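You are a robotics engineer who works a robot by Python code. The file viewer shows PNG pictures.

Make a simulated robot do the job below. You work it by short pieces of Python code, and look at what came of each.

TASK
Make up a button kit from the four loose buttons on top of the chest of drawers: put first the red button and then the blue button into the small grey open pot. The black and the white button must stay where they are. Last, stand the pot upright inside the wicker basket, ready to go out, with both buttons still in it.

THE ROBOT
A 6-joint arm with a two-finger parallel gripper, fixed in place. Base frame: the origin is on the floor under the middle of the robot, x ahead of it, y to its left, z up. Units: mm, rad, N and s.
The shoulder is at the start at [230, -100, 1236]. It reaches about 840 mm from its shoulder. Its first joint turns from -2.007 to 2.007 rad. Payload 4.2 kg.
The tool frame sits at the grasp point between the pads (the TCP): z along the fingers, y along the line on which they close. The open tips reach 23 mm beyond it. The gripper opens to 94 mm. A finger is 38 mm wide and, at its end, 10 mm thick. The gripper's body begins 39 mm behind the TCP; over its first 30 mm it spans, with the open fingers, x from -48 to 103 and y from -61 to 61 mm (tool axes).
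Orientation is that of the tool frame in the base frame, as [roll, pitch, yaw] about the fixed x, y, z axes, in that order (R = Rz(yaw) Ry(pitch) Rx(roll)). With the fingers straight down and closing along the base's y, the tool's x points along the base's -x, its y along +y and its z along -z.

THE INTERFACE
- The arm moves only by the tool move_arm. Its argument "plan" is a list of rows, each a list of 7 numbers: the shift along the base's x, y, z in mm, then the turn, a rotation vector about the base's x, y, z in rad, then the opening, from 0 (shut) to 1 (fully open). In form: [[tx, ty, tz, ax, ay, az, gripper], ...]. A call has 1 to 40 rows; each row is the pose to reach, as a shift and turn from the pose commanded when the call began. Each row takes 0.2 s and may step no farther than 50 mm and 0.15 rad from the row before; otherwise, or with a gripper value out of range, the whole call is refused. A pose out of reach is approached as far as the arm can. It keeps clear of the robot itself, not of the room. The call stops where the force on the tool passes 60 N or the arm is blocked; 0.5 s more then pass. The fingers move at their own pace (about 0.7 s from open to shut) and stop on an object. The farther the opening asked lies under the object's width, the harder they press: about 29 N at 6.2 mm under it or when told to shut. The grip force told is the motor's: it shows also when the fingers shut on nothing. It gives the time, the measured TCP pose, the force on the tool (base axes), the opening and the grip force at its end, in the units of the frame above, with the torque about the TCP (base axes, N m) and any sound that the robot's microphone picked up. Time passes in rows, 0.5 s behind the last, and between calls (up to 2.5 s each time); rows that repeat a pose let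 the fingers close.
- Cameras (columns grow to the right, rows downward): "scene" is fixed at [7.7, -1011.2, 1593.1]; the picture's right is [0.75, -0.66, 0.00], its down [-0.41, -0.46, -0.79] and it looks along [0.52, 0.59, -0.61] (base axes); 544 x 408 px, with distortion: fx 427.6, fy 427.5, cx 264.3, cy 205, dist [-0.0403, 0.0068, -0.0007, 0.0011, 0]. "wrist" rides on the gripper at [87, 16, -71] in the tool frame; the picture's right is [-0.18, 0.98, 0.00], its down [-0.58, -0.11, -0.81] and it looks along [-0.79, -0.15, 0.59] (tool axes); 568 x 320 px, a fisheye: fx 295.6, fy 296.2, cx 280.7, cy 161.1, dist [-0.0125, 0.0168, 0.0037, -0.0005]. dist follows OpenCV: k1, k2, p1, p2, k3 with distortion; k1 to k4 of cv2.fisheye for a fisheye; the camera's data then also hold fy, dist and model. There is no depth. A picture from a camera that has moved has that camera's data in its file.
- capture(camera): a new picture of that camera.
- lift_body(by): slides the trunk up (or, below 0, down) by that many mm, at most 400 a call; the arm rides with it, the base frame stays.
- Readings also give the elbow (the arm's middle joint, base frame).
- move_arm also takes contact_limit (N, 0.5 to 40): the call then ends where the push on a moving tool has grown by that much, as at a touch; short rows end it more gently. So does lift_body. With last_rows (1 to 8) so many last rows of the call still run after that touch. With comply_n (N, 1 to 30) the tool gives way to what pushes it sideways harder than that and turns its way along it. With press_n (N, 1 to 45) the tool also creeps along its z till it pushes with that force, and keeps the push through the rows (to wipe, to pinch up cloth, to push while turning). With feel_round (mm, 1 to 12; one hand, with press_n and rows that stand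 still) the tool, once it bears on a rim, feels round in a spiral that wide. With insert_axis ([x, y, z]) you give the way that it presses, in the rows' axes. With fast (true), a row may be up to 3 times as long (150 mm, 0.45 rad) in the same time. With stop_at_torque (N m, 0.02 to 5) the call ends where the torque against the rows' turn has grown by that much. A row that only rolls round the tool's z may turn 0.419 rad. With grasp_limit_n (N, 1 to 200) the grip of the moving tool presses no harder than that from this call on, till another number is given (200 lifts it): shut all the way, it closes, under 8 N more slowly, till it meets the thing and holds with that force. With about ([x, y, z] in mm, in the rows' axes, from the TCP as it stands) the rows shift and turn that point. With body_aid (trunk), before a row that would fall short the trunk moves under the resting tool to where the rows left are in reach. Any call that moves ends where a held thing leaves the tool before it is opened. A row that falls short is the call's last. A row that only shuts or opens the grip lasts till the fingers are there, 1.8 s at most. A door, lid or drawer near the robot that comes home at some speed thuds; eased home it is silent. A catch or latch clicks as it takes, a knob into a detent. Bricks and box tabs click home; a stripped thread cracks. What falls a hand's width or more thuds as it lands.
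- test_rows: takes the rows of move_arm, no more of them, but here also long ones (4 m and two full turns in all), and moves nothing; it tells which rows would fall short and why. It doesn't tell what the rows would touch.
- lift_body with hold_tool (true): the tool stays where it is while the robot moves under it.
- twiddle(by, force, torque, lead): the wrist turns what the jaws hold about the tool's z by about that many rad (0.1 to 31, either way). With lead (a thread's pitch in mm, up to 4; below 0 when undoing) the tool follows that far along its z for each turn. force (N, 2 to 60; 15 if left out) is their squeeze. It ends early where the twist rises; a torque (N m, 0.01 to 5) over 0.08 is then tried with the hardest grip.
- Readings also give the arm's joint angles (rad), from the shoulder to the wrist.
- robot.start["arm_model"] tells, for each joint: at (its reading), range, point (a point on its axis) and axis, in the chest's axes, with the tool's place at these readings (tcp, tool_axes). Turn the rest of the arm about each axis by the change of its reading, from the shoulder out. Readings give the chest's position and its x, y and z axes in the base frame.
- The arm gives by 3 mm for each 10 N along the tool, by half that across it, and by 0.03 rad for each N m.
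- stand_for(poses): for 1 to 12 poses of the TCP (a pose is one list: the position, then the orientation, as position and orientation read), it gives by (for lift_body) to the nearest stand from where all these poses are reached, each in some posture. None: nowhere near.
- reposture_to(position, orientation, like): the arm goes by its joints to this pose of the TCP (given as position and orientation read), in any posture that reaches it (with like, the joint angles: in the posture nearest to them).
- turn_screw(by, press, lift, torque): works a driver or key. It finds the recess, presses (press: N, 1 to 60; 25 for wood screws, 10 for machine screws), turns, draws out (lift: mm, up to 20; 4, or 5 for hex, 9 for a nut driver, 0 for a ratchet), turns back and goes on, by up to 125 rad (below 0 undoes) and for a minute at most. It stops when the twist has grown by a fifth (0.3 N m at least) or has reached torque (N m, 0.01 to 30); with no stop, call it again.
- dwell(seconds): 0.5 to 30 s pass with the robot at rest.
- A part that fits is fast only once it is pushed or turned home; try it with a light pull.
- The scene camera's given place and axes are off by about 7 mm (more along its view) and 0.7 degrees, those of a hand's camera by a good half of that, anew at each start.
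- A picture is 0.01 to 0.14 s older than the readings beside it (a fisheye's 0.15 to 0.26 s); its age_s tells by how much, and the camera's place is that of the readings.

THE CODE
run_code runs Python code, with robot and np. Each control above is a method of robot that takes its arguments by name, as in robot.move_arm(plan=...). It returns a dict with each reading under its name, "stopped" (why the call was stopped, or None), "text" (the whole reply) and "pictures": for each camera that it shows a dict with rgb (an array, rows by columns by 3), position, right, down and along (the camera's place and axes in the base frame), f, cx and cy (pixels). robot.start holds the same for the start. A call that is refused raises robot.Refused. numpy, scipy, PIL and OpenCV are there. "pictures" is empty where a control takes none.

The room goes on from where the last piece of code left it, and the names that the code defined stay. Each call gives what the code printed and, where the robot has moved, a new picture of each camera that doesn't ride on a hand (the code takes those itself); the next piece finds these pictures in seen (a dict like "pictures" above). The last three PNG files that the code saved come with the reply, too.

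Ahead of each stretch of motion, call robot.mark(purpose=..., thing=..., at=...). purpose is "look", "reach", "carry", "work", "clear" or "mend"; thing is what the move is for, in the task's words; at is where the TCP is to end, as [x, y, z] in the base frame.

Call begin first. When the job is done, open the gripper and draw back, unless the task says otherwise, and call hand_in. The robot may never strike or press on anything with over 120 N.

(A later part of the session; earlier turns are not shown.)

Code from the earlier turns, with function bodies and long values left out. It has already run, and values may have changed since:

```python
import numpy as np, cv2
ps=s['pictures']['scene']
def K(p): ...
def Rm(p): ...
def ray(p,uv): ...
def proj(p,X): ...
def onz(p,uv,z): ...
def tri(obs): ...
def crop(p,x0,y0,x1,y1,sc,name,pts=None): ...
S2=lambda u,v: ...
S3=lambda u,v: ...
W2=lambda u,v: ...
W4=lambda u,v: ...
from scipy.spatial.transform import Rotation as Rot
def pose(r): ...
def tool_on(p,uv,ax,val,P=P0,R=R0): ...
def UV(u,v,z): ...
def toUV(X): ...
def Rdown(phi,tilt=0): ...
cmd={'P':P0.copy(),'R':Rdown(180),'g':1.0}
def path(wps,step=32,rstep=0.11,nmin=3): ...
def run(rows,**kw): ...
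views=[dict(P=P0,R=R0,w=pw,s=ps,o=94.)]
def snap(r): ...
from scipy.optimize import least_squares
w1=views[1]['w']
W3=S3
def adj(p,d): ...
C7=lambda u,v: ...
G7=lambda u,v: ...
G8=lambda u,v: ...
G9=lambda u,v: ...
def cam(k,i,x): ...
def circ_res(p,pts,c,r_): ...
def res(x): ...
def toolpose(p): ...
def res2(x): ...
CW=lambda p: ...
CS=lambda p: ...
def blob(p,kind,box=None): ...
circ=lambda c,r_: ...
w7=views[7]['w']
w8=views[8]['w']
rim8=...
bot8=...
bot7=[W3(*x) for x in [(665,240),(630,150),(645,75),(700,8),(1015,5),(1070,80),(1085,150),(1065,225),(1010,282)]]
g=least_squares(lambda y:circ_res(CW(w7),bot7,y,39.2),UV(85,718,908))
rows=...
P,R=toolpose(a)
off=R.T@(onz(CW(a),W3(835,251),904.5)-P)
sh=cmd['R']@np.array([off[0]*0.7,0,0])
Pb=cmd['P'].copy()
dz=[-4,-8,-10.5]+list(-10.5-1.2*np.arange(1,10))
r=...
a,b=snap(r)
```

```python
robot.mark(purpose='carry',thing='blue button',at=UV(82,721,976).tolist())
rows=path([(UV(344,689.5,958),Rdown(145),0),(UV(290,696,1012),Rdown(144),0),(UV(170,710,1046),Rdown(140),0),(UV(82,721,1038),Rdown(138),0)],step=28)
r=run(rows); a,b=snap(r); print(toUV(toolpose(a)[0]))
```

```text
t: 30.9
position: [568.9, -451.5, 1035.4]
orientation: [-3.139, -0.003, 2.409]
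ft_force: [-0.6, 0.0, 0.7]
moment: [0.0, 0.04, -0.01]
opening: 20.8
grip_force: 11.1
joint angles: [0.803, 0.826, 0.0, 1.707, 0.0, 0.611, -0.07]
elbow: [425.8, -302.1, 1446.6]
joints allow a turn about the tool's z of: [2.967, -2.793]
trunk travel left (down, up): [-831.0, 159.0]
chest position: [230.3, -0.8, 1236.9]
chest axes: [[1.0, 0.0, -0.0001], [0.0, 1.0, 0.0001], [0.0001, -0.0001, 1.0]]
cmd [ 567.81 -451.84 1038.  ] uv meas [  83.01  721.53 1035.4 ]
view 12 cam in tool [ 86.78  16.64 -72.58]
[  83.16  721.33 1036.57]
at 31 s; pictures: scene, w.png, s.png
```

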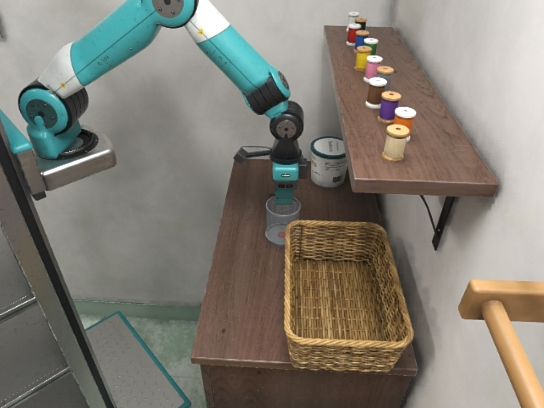

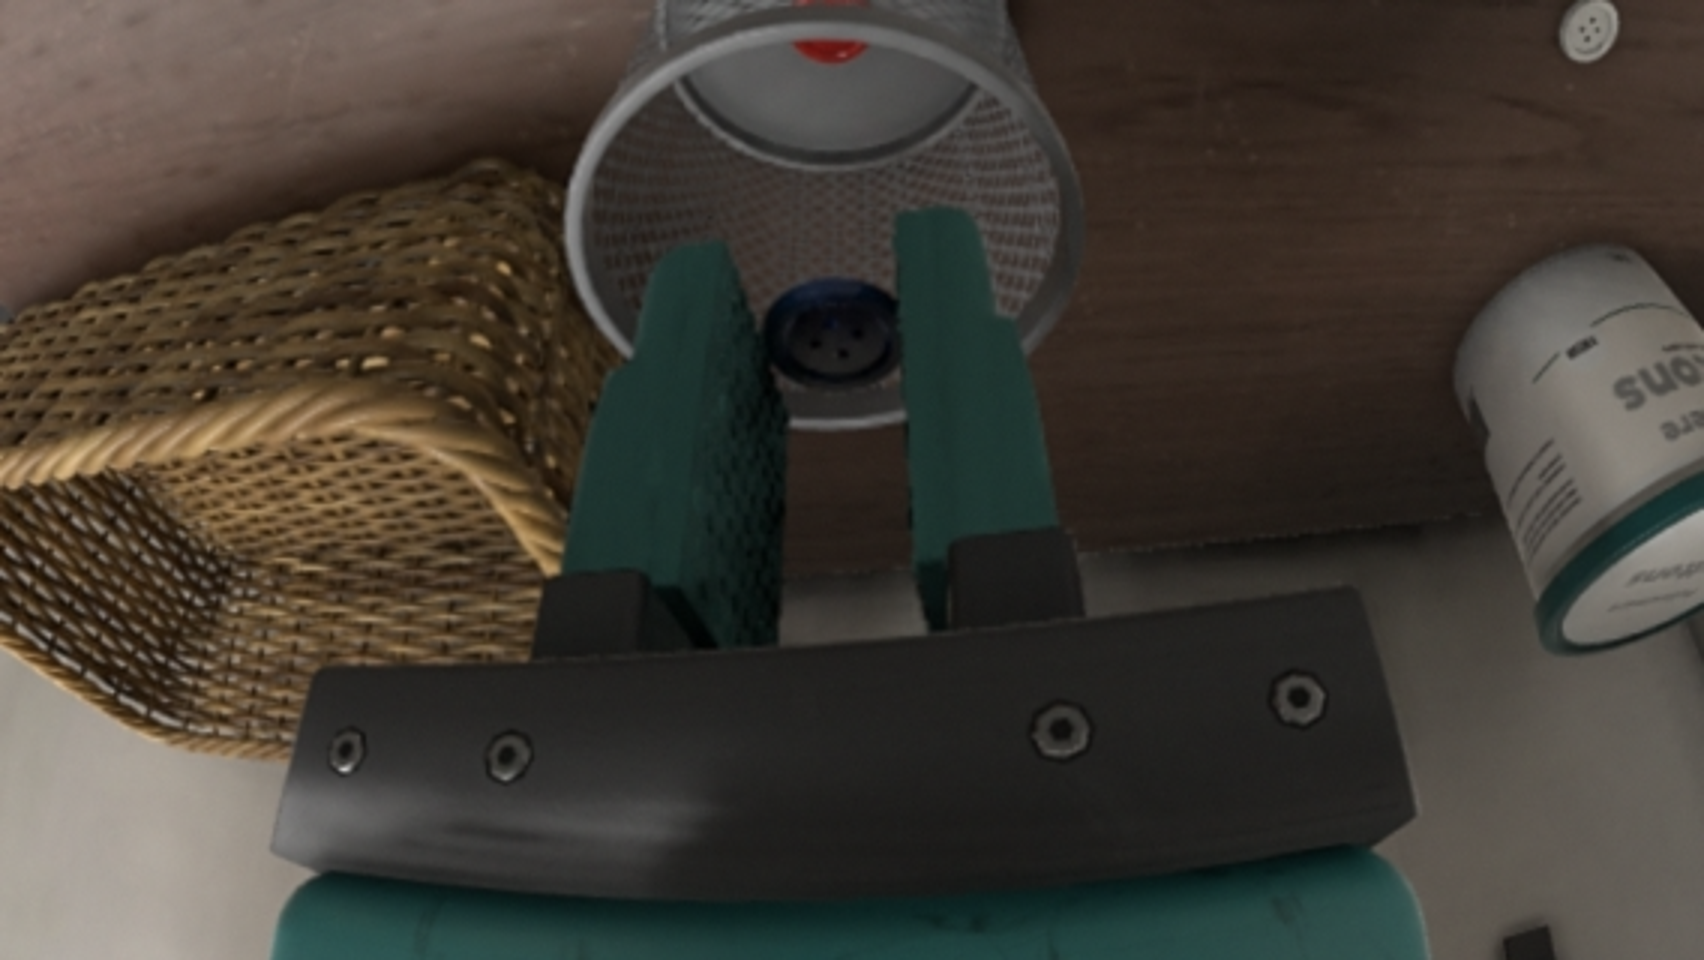

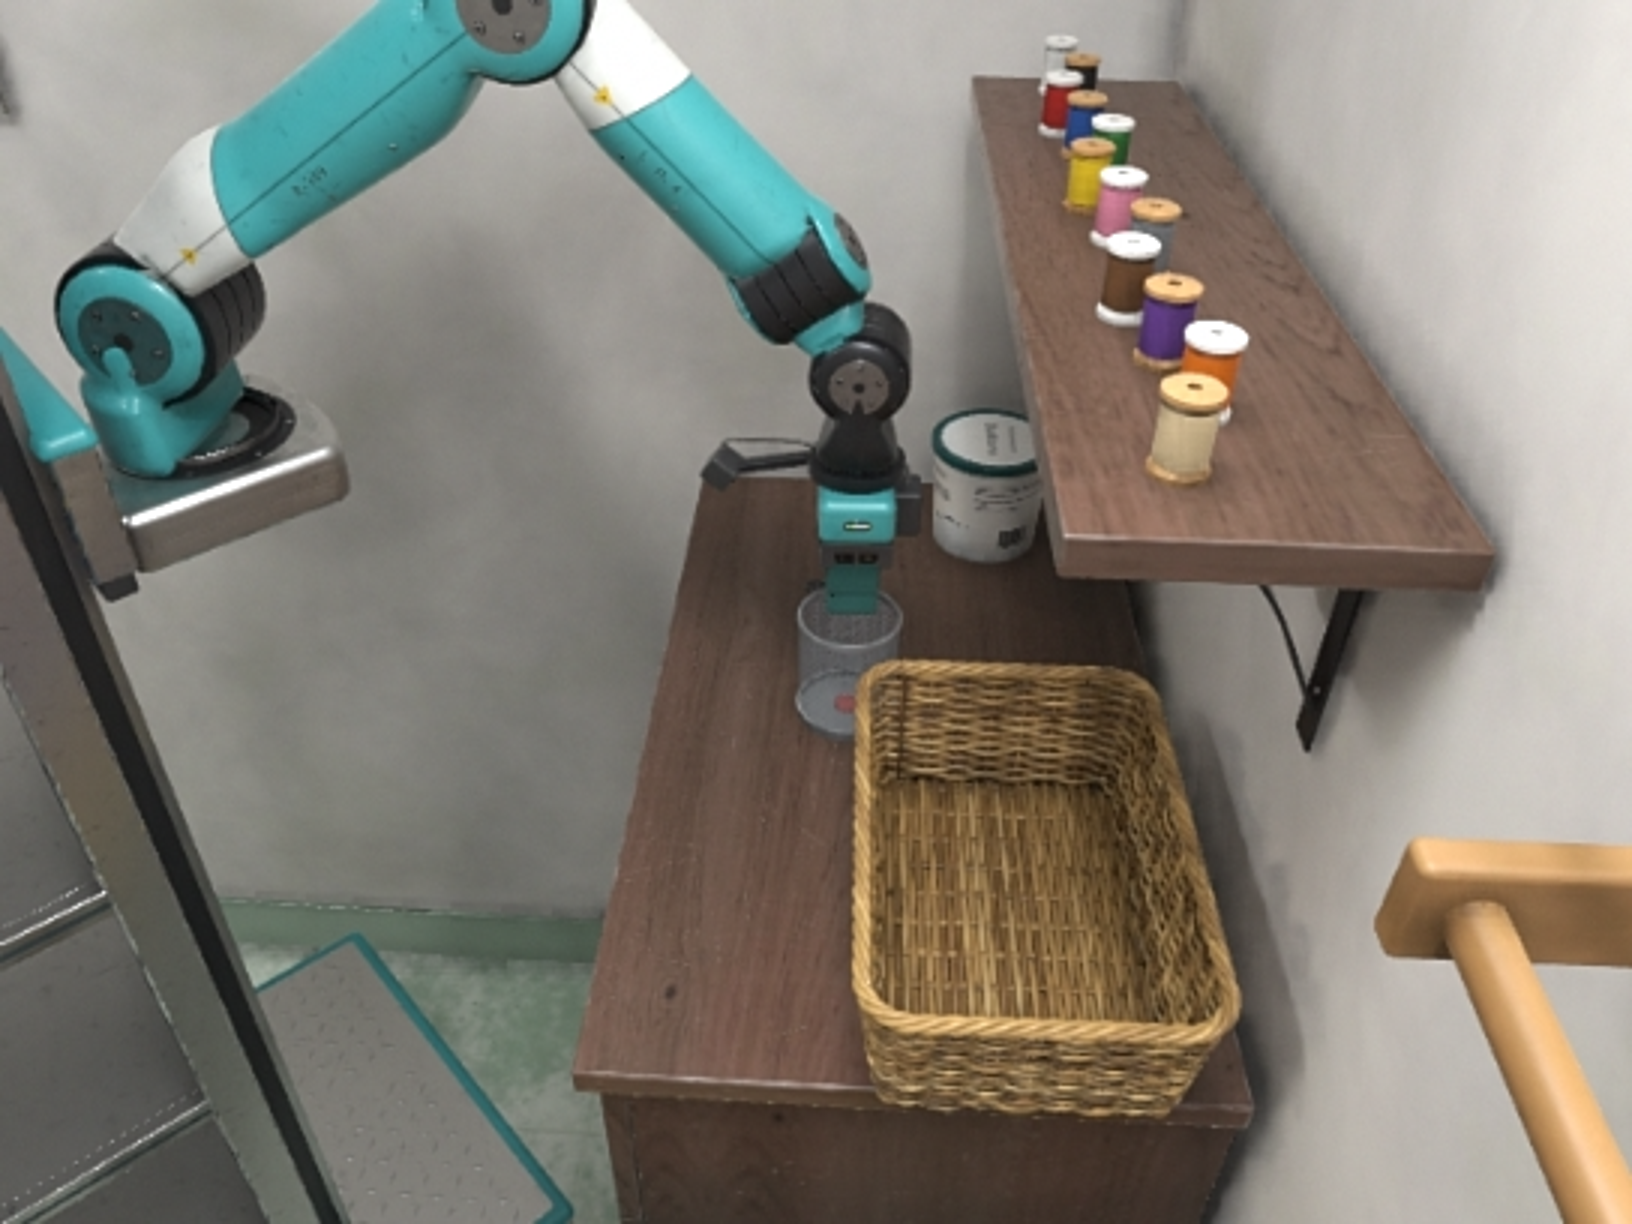

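```python
w12=a; P,R=toolpose(a)
rim12=[W3(*x) for x in [(628,350),(590,296),(574,222),(597,140),(665,70),(745,33),(825,23),(905,38),(985,78),(1045,142),(1071,222),(1052,305),(885,418),(825,424)]]
g=least_squares(lambda y:circ_res(CW(a),rim12,y,39.2),UV(85,718,996)); off=R.T@(g.x-P); print(toUV(g.x),off,g.cost)
r=run(path([(UV(81,721,978),Rdown(138),0)],step=14)); a,b=snap(r); print(toUV(toolpose(a)[0]))
```

```text
[ 80.54 721.91 997.81] [-0.56 -2.61 38.76] 2.5971054925377532
t: 32.8
position: [568.1, -453.5, 975.0]
orientation: [-3.141, -0.005, 2.406]
ft_force: [-0.3, 0.2, -1.1]
moment: [0.0, 0.01, 0.02]
opening: 20.8
grip_force: 10.8
joint angles: [0.808, 0.963, 0.0, 1.677, 0.0, 0.504, -0.073]
elbow: [442.5, -323.0, 1403.8]
joints allow a turn about the tool's z of: [2.967, -2.793]
trunk travel left (down, up): [-831.0, 159.0]
chest position: [230.3, -0.9, 1236.9]
chest axes: [[1.0, 0.0, -0.0001], [0.0, 1.0, 0.0001], [0.0001, -0.0001, 1.0]]
cmd [ 567.1  -452.55  978.  ] uv meas [ 81.03 722.38 975.  ]
view 13 cam in tool [ 86.96  16.66 -71.58]
[ 81.33 722.16 975.36]
at 33 s; pictures: scene, w.png, s.png
```

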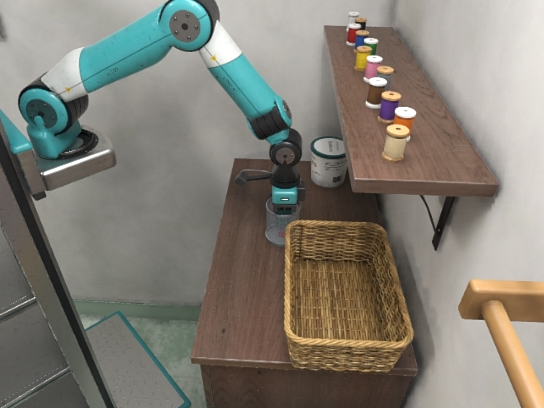

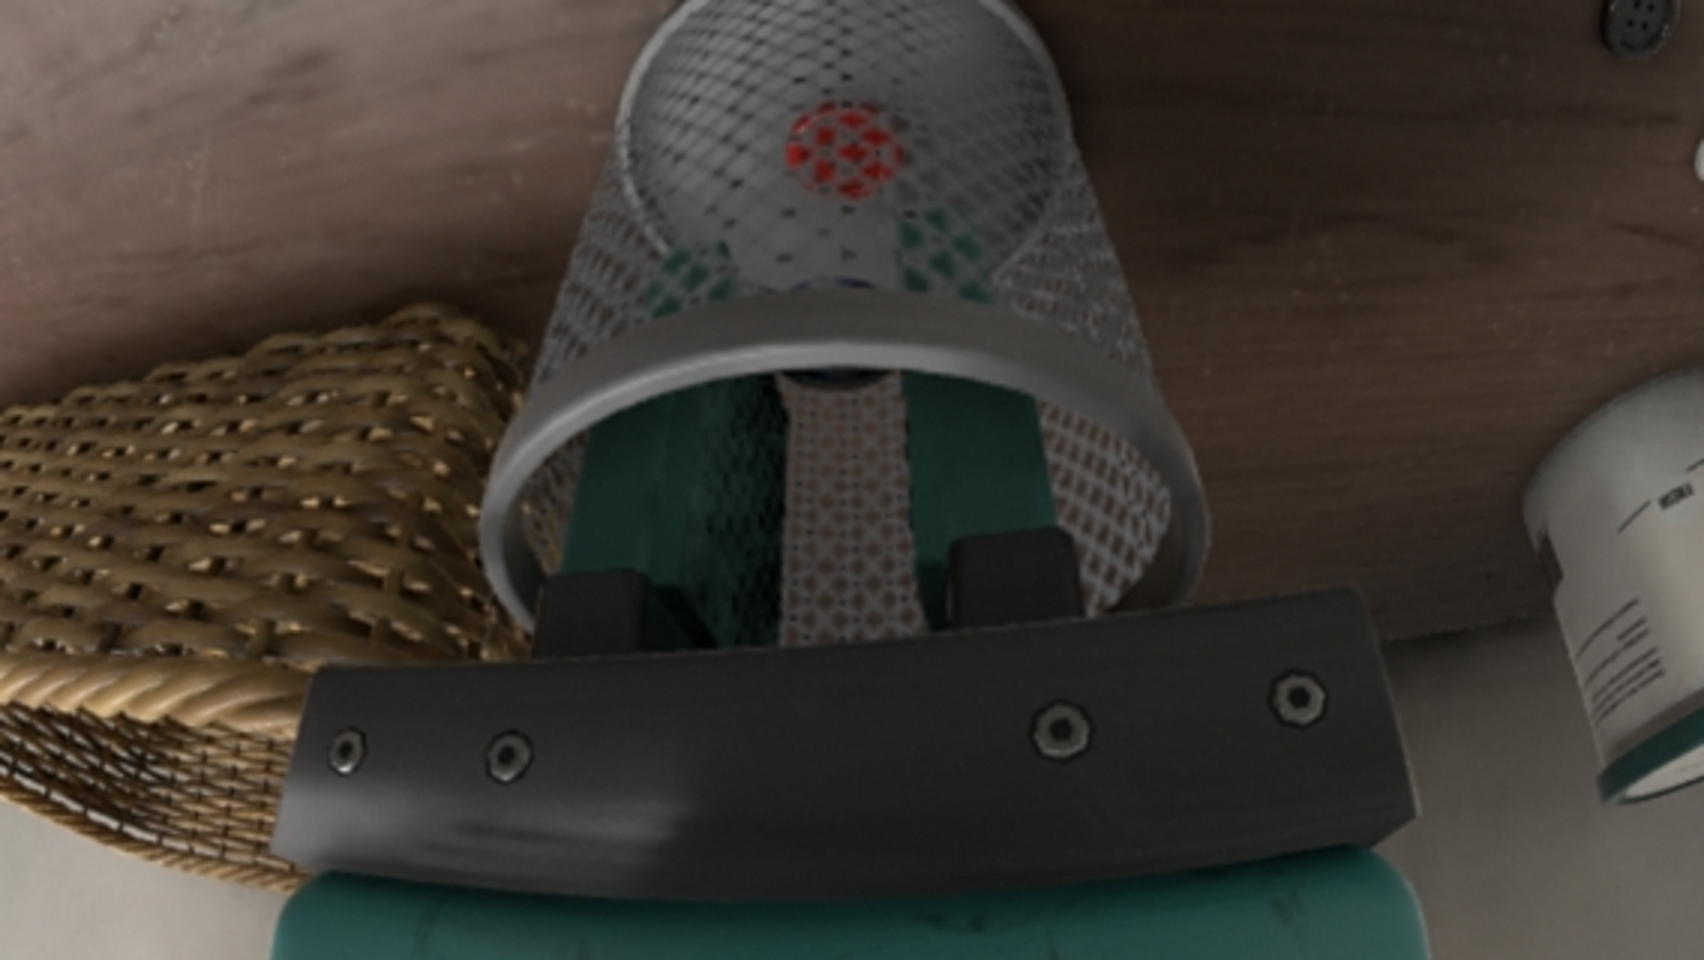

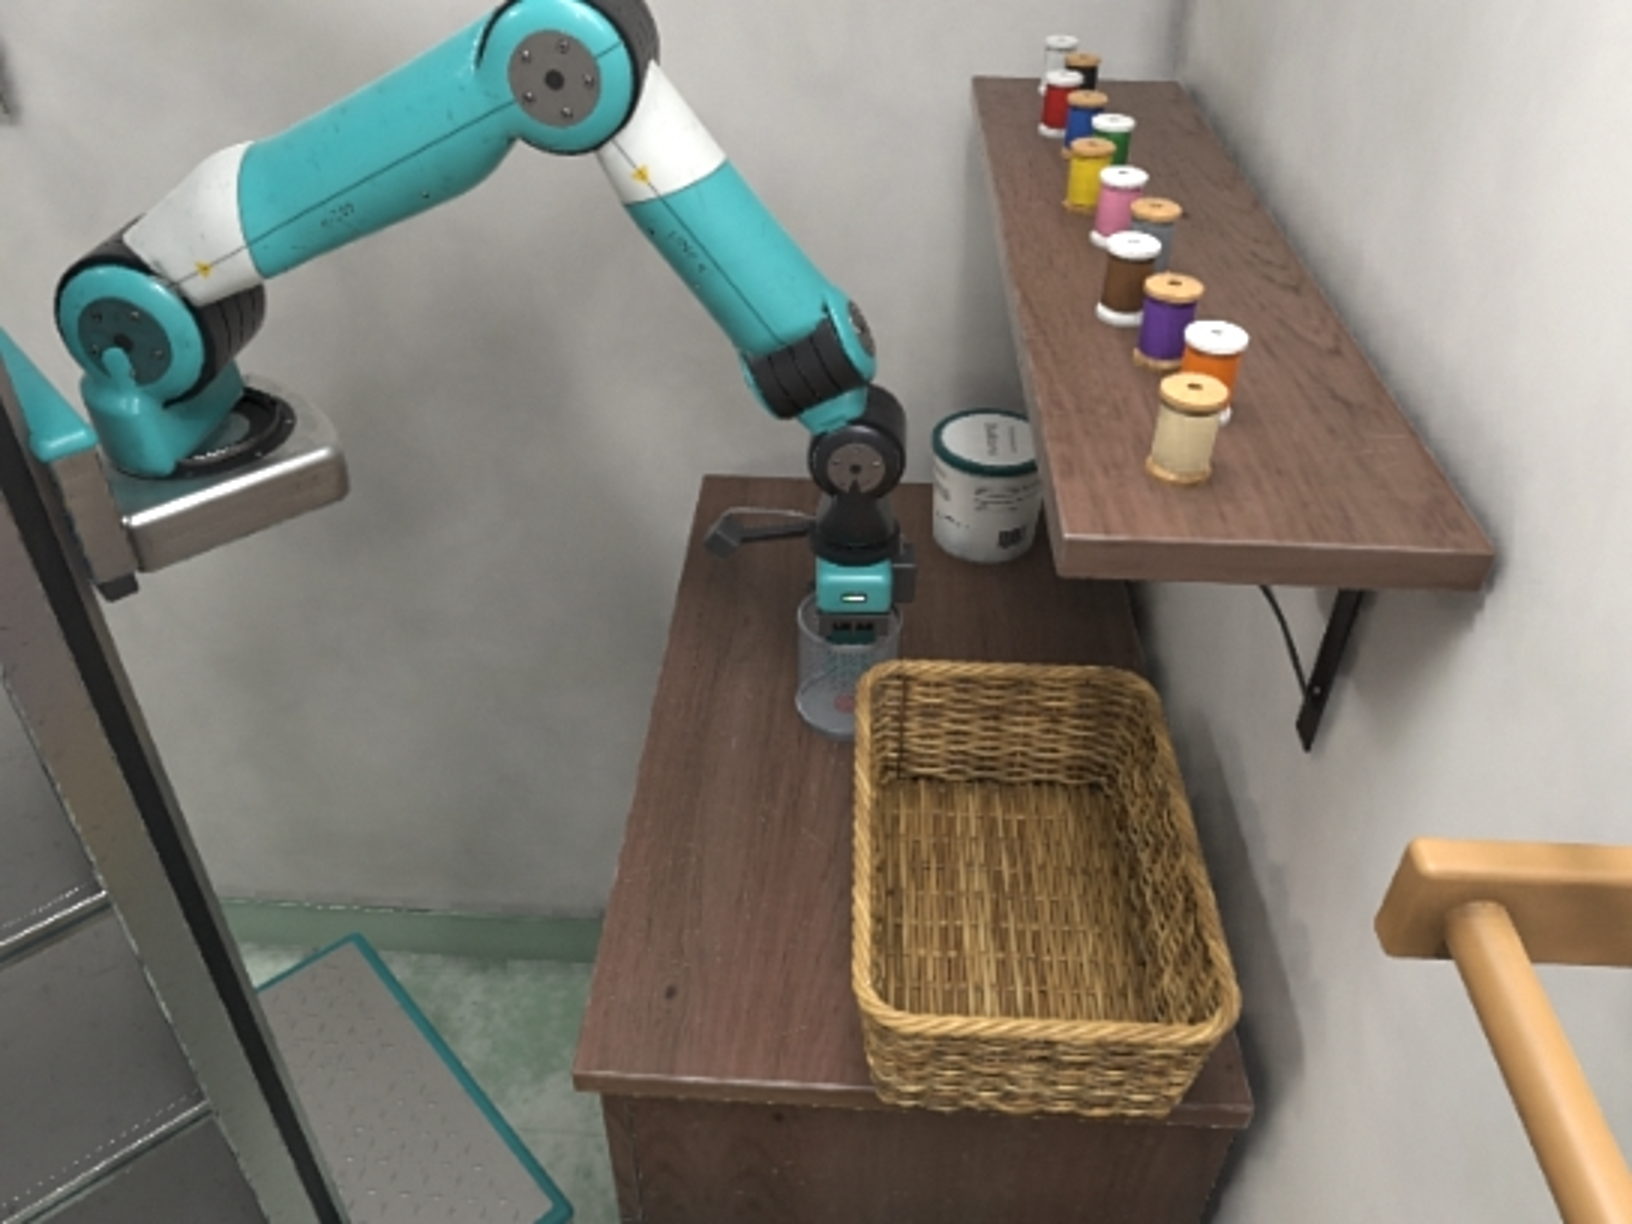

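```python
robot.mark(purpose='clear',thing='blue button',at=UV(81,721,1040).tolist())
r=run([[0,0,0,0,0,0,0.27]]); a,b=snap(r)
cs=CS(b)
for n,uv,z in [('shelf near front',(1063,538),1306.3),('shelf far front',(973,77),1306.3),('shelf near back',(1494,553),1306.3)]: print(n,toUV(onz(cs,S3(*uv),z)))
# basket rim: front rail line from two views
def onv(p,uv,v):
    d=toUV(ray(p,uv)); o=toUV(p['position']); return o+d*(v-o[1])/d[1]
for z in (1000,1005,1010,1015):
    print(z,'scene',[toUV(onz(cs,S3(*uv),z))[:2] for uv in [(863,720),(862,960)]],'w1',[toUV(onz(CW(w1),W3(*uv),z))[:2] for uv in [(150,484),(390,472)]],'w12',[toUV(onz(CW(w12),W3(*uv),z))[:2] for uv in [(20,468),(200,428),(530,530)]],'w13',[toUV(onz(CW(views[13]['w']),W3(*uv),z))[:2] for uv in [(20,678),(200,690)]])
for n,uv in [('front out',(853,800)),('front in',(872,800)),('far out',(1000,660)),('far in',(1000,680)),('back in',(1185,850)),('back out',(1203,850)),('near in',(1050,1018)),('near out',(1050,1040))]: print(n,toUV(onz(cs,S3(*uv),1008)))
for n,uv in [('floor FL',(885,780)),('floor FR',(1108,787)),('floor R',(1150,980)),('floor L',(884,990))]: print(n,toUV(onz(cs,S3(*uv),908)))
print('bracket',onv(cs,S3(1308,748),975),onv(cs,S3(1352,592),975))
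crop(b,270,205,425,380,7,'s2.png')
```

```text
t: 33.3
position: [568.0, -453.7, 974.9]
orientation: [-3.141, -0.005, 2.406]
ft_force: [-0.4, 0.8, 0.0]
mean force: [0.31, -0.31, 0.29]
moment: [-0.03, 0.0, 0.0]
opening: 25.9
grip_force: 0.1
joint angles: [0.808, 0.963, 0.0, 1.676, 0.0, 0.504, -0.073]
elbow: [441.4, -325.9, 1405.6]
joints allow a turn about the tool's z of: [2.967, -2.793]
trunk travel left (down, up): [-831.0, 159.0]
chest position: [230.3, -0.9, 1236.9]
chest axes: [[1.0, 0.0, -0.0001], [0.0, 1.0, 0.0001], [0.0001, -0.0001, 1.0]]
cmd [ 567.1  -452.55  978.  ] uv meas [ 80.82 722.45 974.9 ]
view 14 cam in tool [ 86.96  16.66 -71.58]
shelf near front [-265.18  807.49 1306.3 ]
shelf far front [ 454.65  809.55 1306.3 ]
shelf near back [-264.21  985.18 1306.3 ]
1000 scene [array([-40.15, 733.15]), array([-246.59,  735.63])] w1 [array([-217.17,  744.8 ]), array([-66.94, 742.49])] w12 [array([-149.93,  740.5 ]), array([-63.36, 738.25]), array([  3.76, 785.83])] w13 [array([-102.63,  743.55]), array([-34.17, 741.94])]
1005 scene [array([-45.75, 733.04]), array([-250.47,  735.5 ])] w1 [array([-208.47,  738.37]), array([-61.99, 736.12])] w12 [array([-138.35,  735.58]), array([-55.86, 733.44]), array([  8.1 , 778.78])] w13 [array([-80.75, 731.7 ]), array([-19.9 , 730.26])]
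1010 scene [array([-51.35, 732.93]), array([-254.35,  735.37])] w1 [array([-199.77,  731.93]), array([-57.05, 729.74])] w12 [array([-126.77,  730.67]), array([-48.36, 728.64]), array([ 12.44, 771.73])] w13 [array([-58.87, 719.84]), array([ -5.64, 718.59])]
1015 scene [array([-56.95, 732.82]), array([-258.24,  735.24])] w1 [array([-191.08,  725.5 ]), array([-52.11, 723.36])] w12 [array([-115.2 ,  725.75]), array([-40.86, 723.83]), array([ 16.77, 764.68])] w13 [array([-36.99, 707.99]), array([  8.62, 706.91])]
front out [-126.63  727.68 1008.  ]
front in [-125.86  739.9  1008.  ]
far out [  23.02  832.29 1008.  ]
far in [   0.12  830.69 1008.  ]
back in [-157.45  934.17 1008.  ]
back out [-156.81  945.4  1008.  ]
near in [-285.6   838.15 1008.  ]
near out [-299.6   836.78 1008.  ]
floor FL [ -4.82 753.02 908.  ]
floor FR [ -2.01 923.06 908.  ]
floor R [-180.33  926.54  908.  ]
floor L [-198.19  752.65  908.  ]
bracket [-183.92  975.   1121.22] [-174.84  975.   1220.74]
at 34 s; pictures: scene, w.png, s.png, s2.png
```

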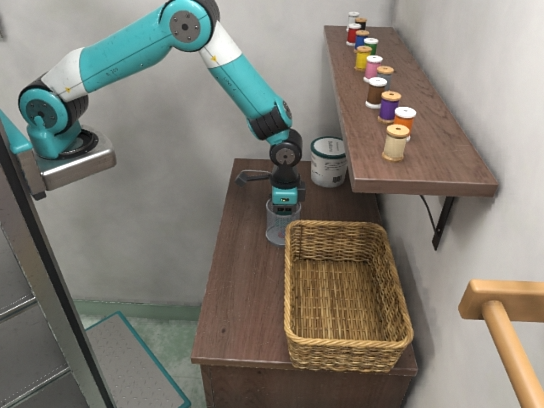

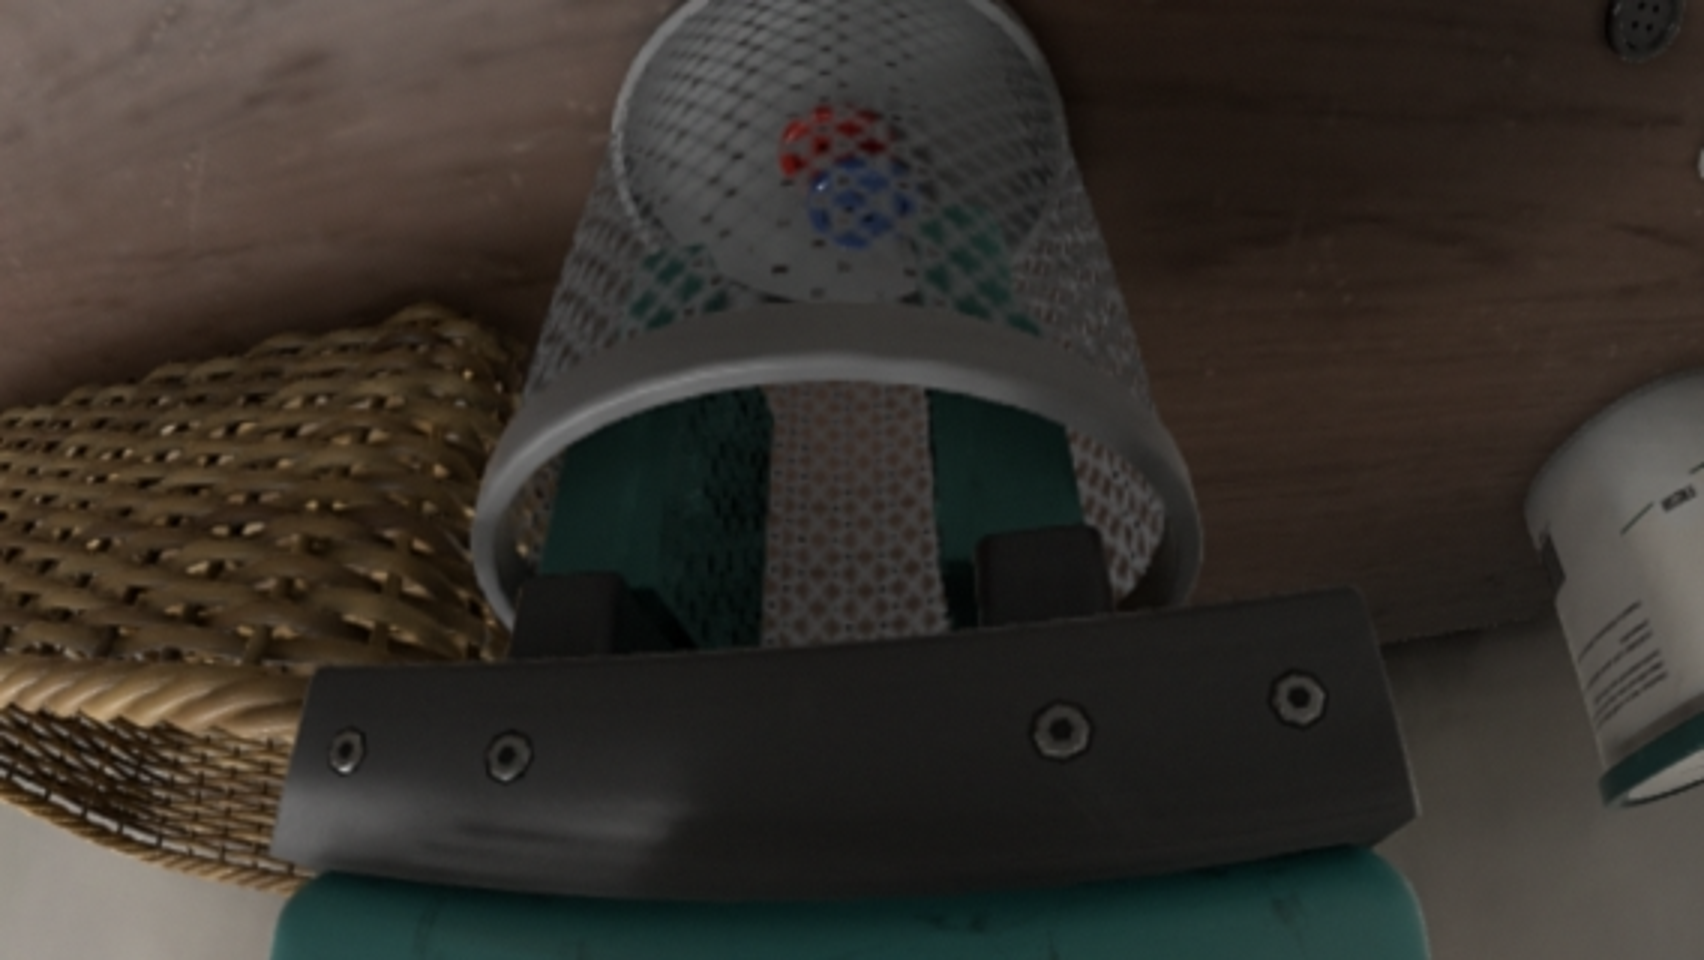

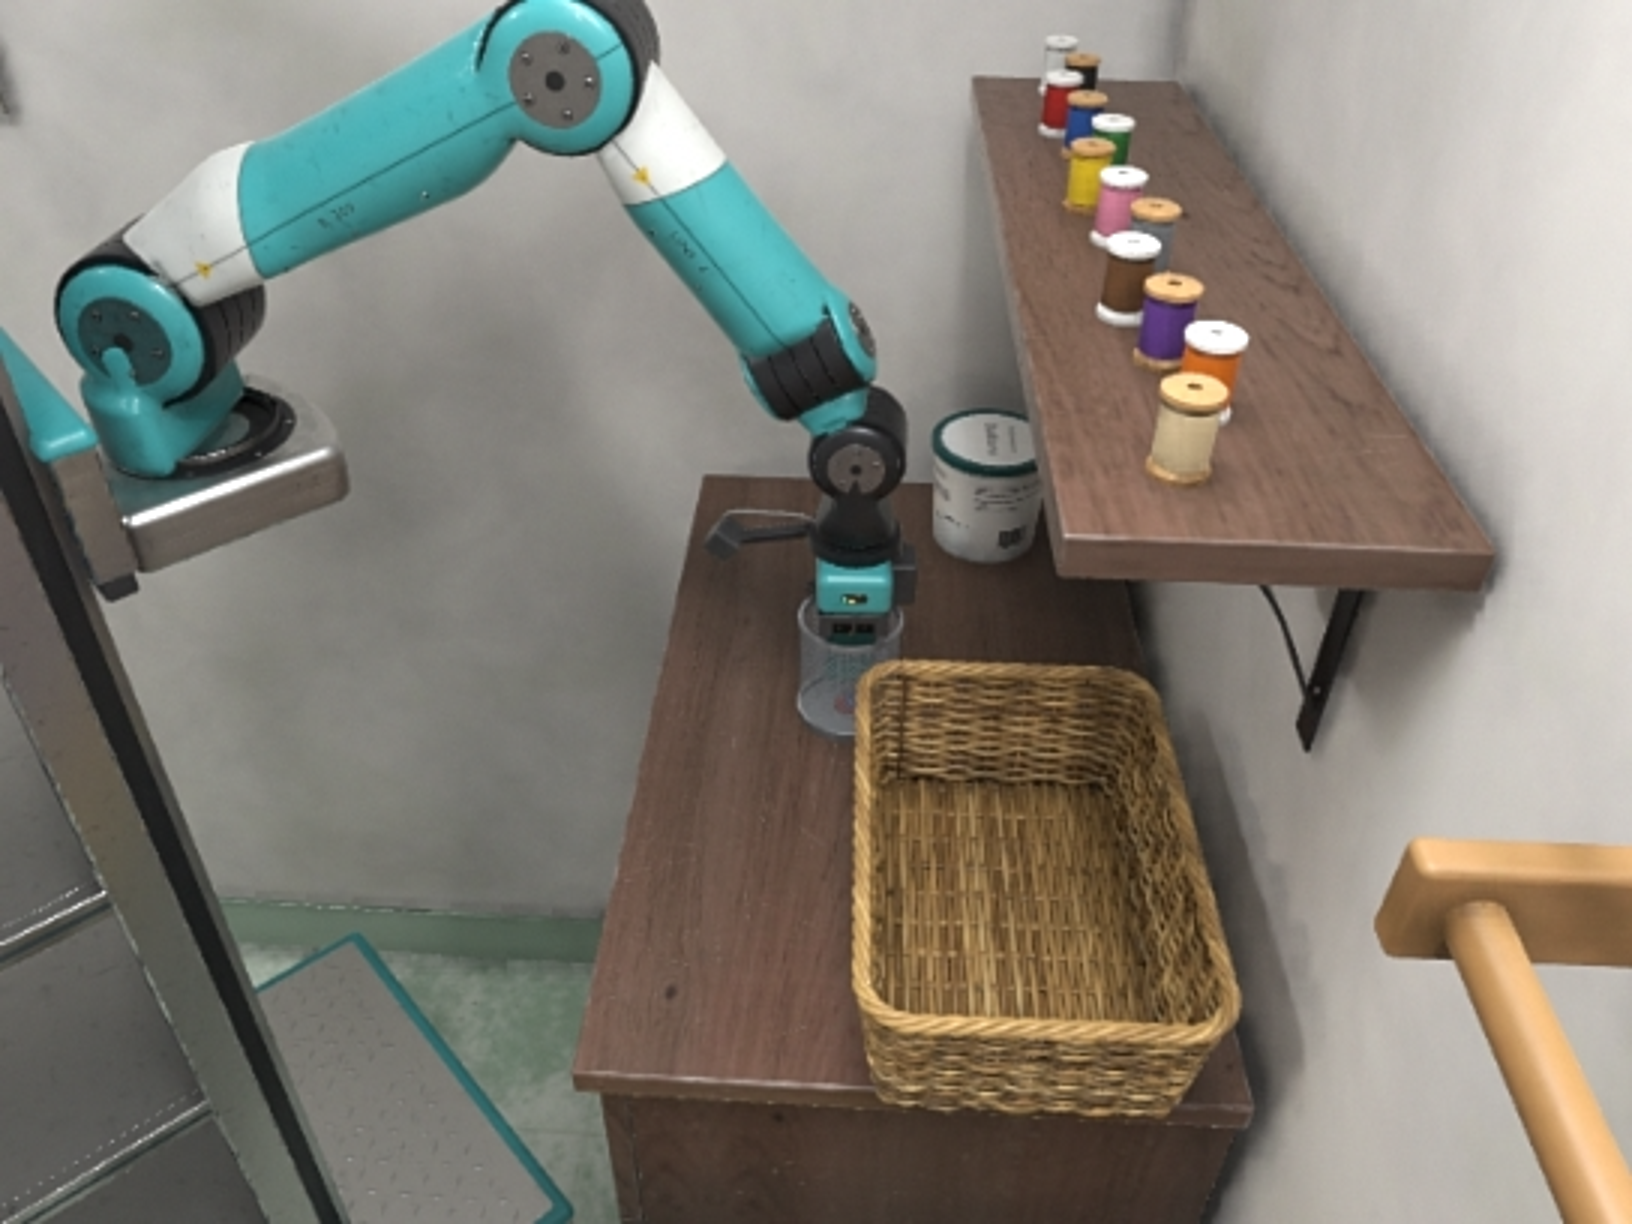

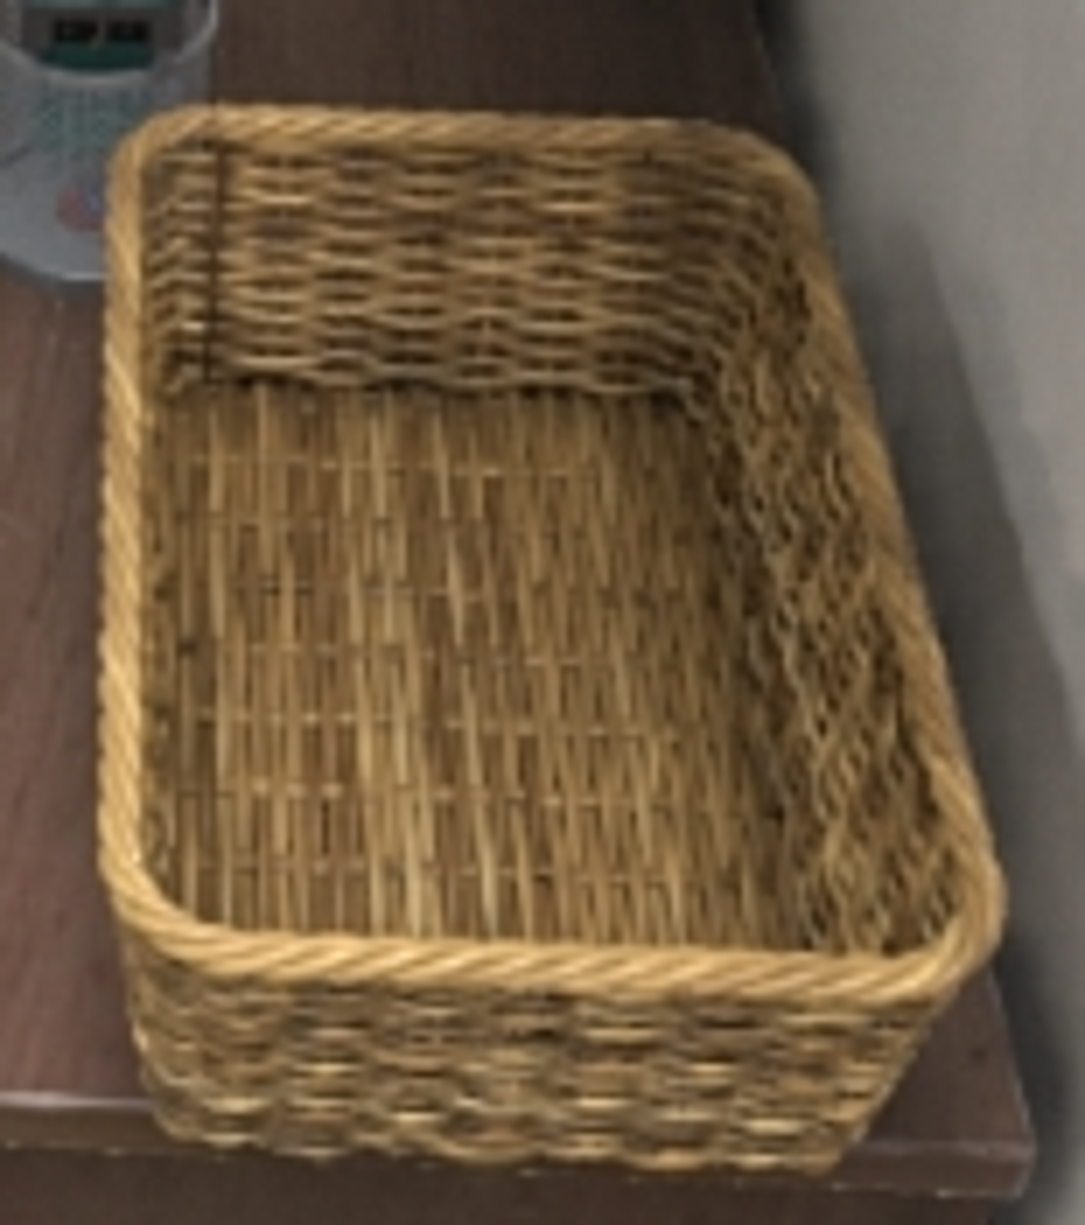

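```python
Rg=Rdown(120,20); print('tool z in uv',toUV(Rg[:,2]),'x',toUV(Rg[:,0]))
up=np.array([[0,0,d,0,0,0,0.21] for d in (0.5,2,9,22,38)])
save=dict(cmd); cmd['P']=cmd['P']+[0,0,38]
rv=Rot.from_matrix(Rg@cmd['R'].T).as_rotvec(); cmd.update(save)
end=UV(82,721.5,1046)-cmd['P']
rest=[]
for z,f_,g_ in [(53,0.03,0.21),(64,0.2,0.3),(70,0.45,0.6),(72,0.7,0.9),(71,0.9,1),(end[2],1,1)]:
    rest.append([end[0]*f_,end[1]*f_,z,*(rv*f_),g_])
rows=np.r_[up,rest]
Rb=Rdown(128,20)
chk=[np.r_[p-cmd['P'],Rot.from_matrix(R_@cmd['R'].T).as_rotvec(),1].tolist() for p,R_ in [(UV(82,721,1046),Rg),(UV(82,721,981),Rg),(UV(82,721,1110),Rg),(UV(-120,800,1110),Rb),(UV(-130,818,980),Rb)]]
print(robot.test_rows(plan=chk)['text'])
run(rows[:6])
robot.mark(purpose='reach',thing='small grey open pot',at=UV(82,721.5,981).tolist())
rr=rows[6:].copy(); rr[:,:6]-=rows[5,:6]
r=run(rr); a,b=snap(r); print(toUV(toolpose(a)[0]))
```

```text
tool z in uv [-0.09  0.33 -0.94] x [ 0.24 -0.91 -0.34]
every row is in reach
t: 35.5
position: [567.0, -453.9, 1027.2]
orientation: [-3.141, 0.007, 2.399]
ft_force: [0.1, -0.3, 0.1]
moment: [-0.03, -0.02, 0.02]
opening: 18.7
grip_force: 0.1
joint angles: [0.808, 0.838, 0.0, 1.716, -0.002, 0.579, -0.065]
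elbow: [427.1, -305.4, 1441.6]
joints allow a turn about the tool's z of: [2.967, -2.793]
trunk travel left (down, up): [-831.0, 159.0]
chest position: [230.3, -0.9, 1236.9]
chest axes: [[1.0, 0.0, -0.0001], [0.0, 1.0, 0.0001], [0.0001, -0.0001, 1.0]]
cmd [ 567.13 -452.54 1031.  ] uv meas [  79.97  721.89 1027.2 ]
t: 37.0
position: [569.0, -452.0, 1043.9]
orientation: [3.138, 0.351, 2.096]
ft_force: [-0.1, 0.0, 0.1]
moment: [0.0, 0.01, 0.03]
opening: 93.4
grip_force: 0.0
joint angles: [0.757, 0.733, 0.0, 1.955, 0.094, 0.115, 0.26]
elbow: [418.9, -278.0, 1476.5]
joints allow a turn about the tool's z of: [2.618, -3.142]
trunk travel left (down, up): [-831.0, 159.0]
chest position: [230.3, -0.9, 1236.9]
chest axes: [[1.0, 0.0, -0.0001], [0.0, 1.0, 0.0001], [0.0001, -0.0001, 1.0]]
cmd [ 568.16 -452.19 1046.  ] uv meas [  82.73  721.96 1043.9 ]
view 15 cam in tool [ 86.64  15.39 -71.28]
[  81.71  721.71 1043.81]
at 37 s; pictures: scene, w.png, s.png
```

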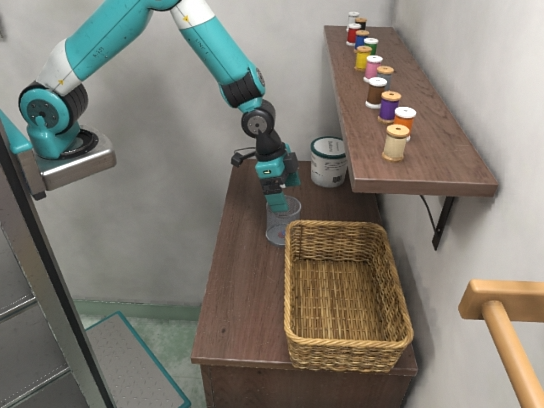

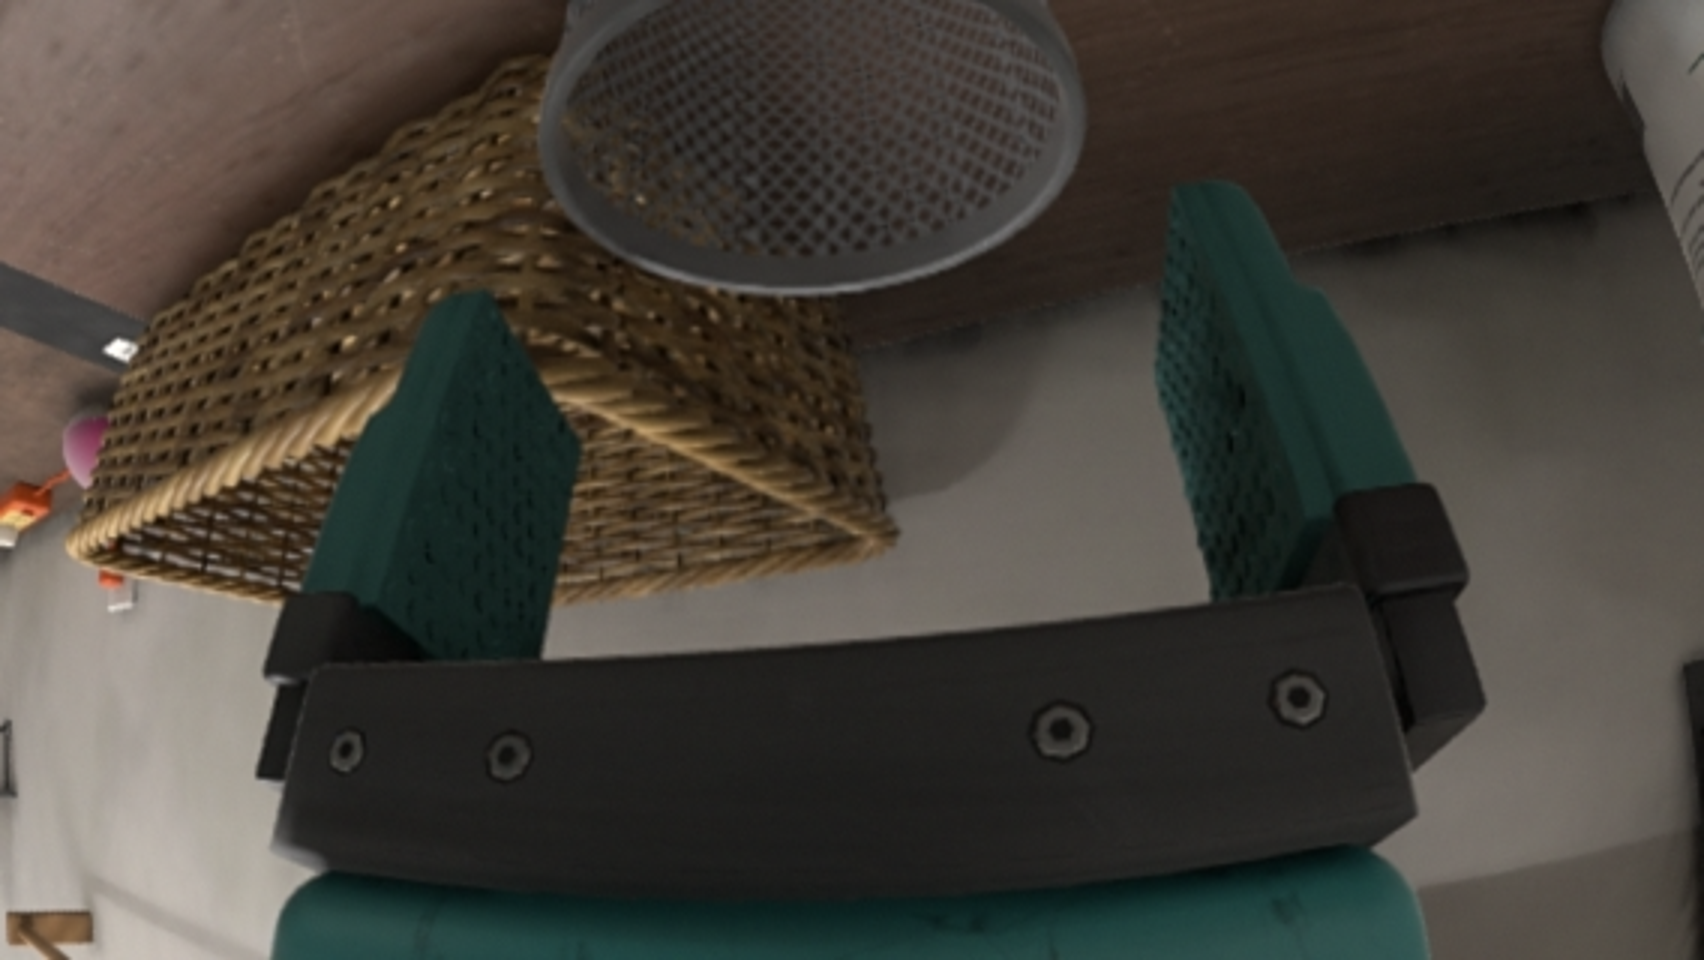

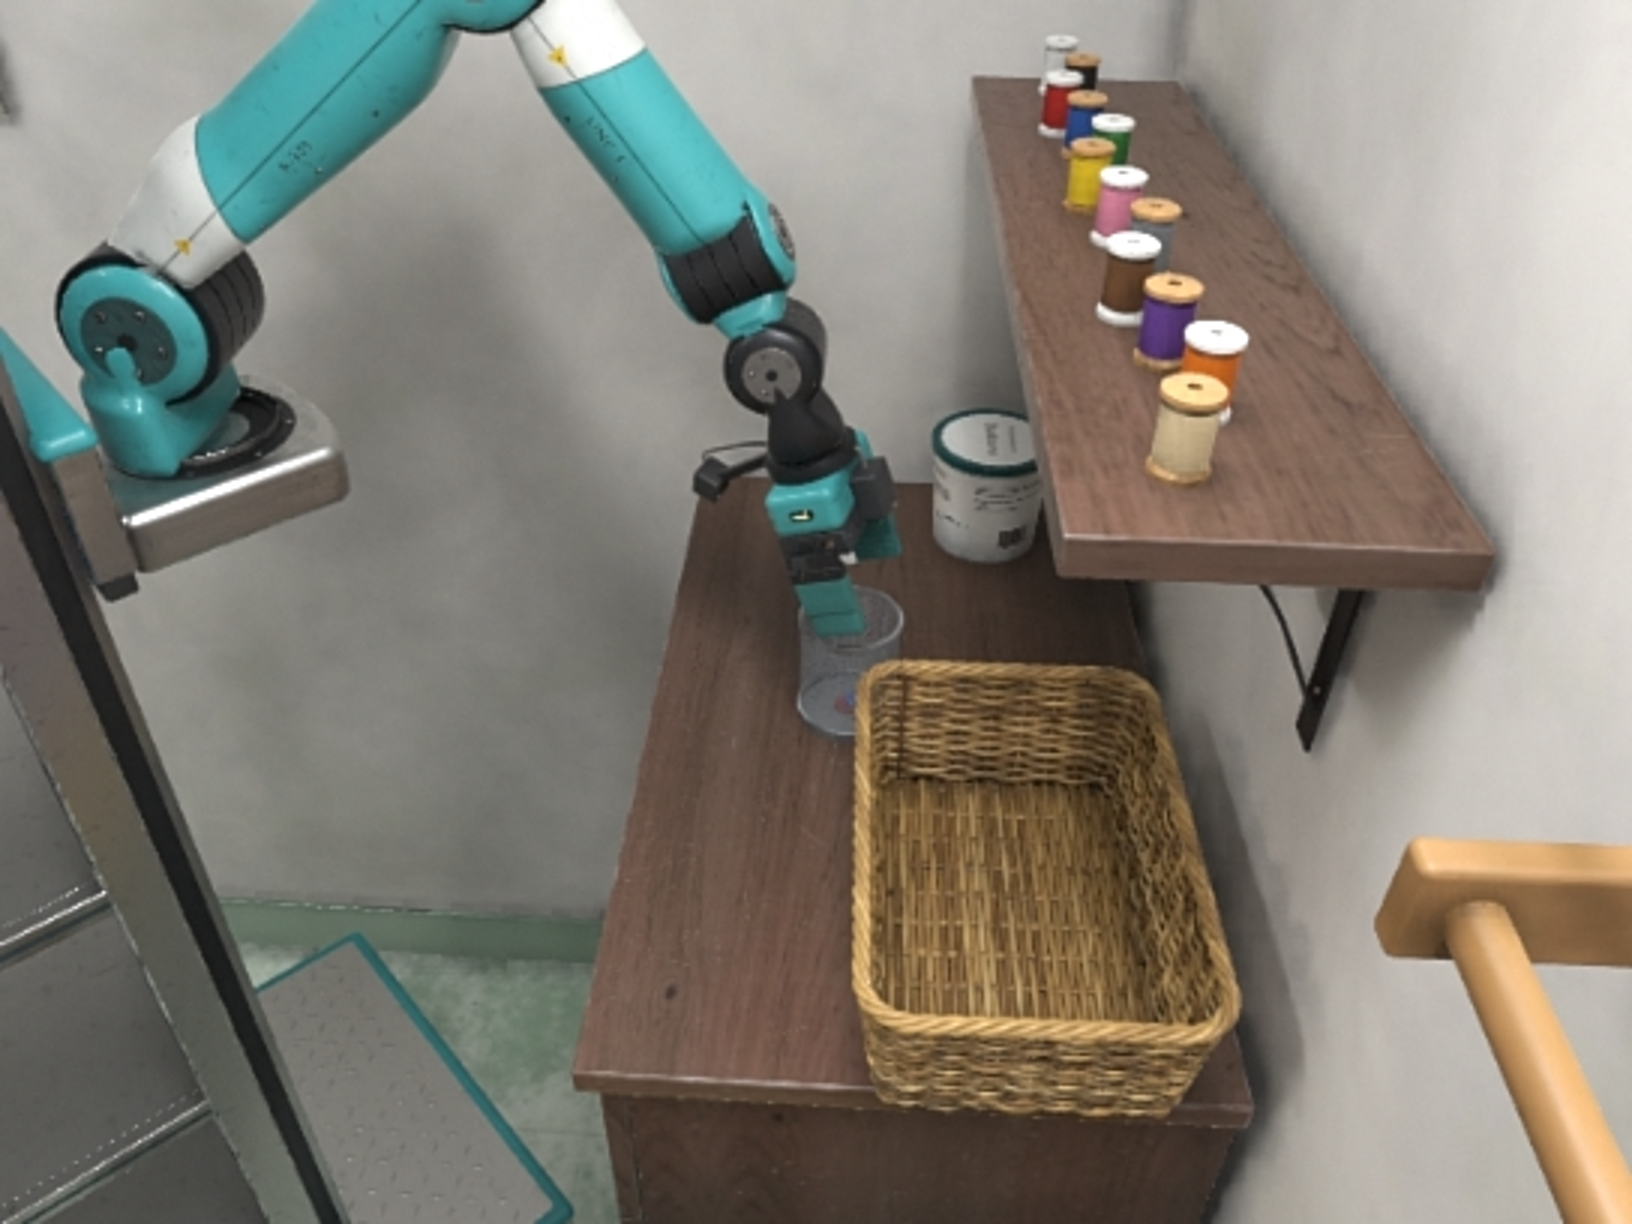

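```python
w15=a; P,R=toolpose(a)
rim15=[W3(*x) for x in [(625,8),(570,65),(546,135),(575,205),(640,255),(720,282),(800,290),(880,284),(960,257),(1030,208),(1072,145),(1076,85),(1050,35),(1020,6)]]
g=least_squares(lambda y:circ_res(CW(a),rim15,y,39.2),UV(85,718,996)); print(toUV(g.x),Rdown(120).T@(g.x-P),g.cost)
g2=least_squares(lambda y:circ_res(CW(a),rim15,np.r_[y[:2],997],y[2]),np.r_[UV(85,718,996)[:2],39]); print(toUV(np.r_[g2.x[:2],997]),g2.x[2],g2.cost)
for uv in [(560,380),(600,392),(660,425),(760,478),(370,405),(250,462)]: print(toUV(onz(CW(a),W3(*uv),1005)))
for uv in [(280,410),(340,405),(400,412),(460,445),(500,490),(545,560)]: print('w12',toUV(onz(CW(w12),W3(*uv),1005)))
Pg=UV(81,722,981)
print(toUV(np.array([[-19,-60,0],[-19,-61,-28],[19,-61,-28],[-19,-57,23]])@Rg.T+Pg))
```

```text
[ 81.54 721.97 998.29] [-0.3  -0.1  45.52] 6.355579441831333
[ 80.86 723.48 997.  ] 39.81933941327352 6.3555794418210025
[   7.34  751.2  1005.  ]
[  10.04  761.2  1005.  ]
[   8.85  784.98 1005.  ]
[   7.04  835.58 1005.  ]
[ -36.85  734.03 1005.  ]
[ -99.56  736.08 1005.  ]
w12 [ -29.78  732.31 1005.  ]
w12 [ -14.37  733.61 1005.  ]
w12 [  -2.1   737.82 1005.  ]
w12 [   5.86  749.01 1005.  ]
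w12 [   7.74  764.01 1005.  ]
w12 [   6.42  790.92 1005.  ]
[[  18.42  723.72  987.5 ]
 [  19.94  714.21 1013.81]
 [  29.18  679.72 1000.81]
 [  19.29  732.09  965.89]]
at 37 s; pictures: none, as the robot has not moved
```

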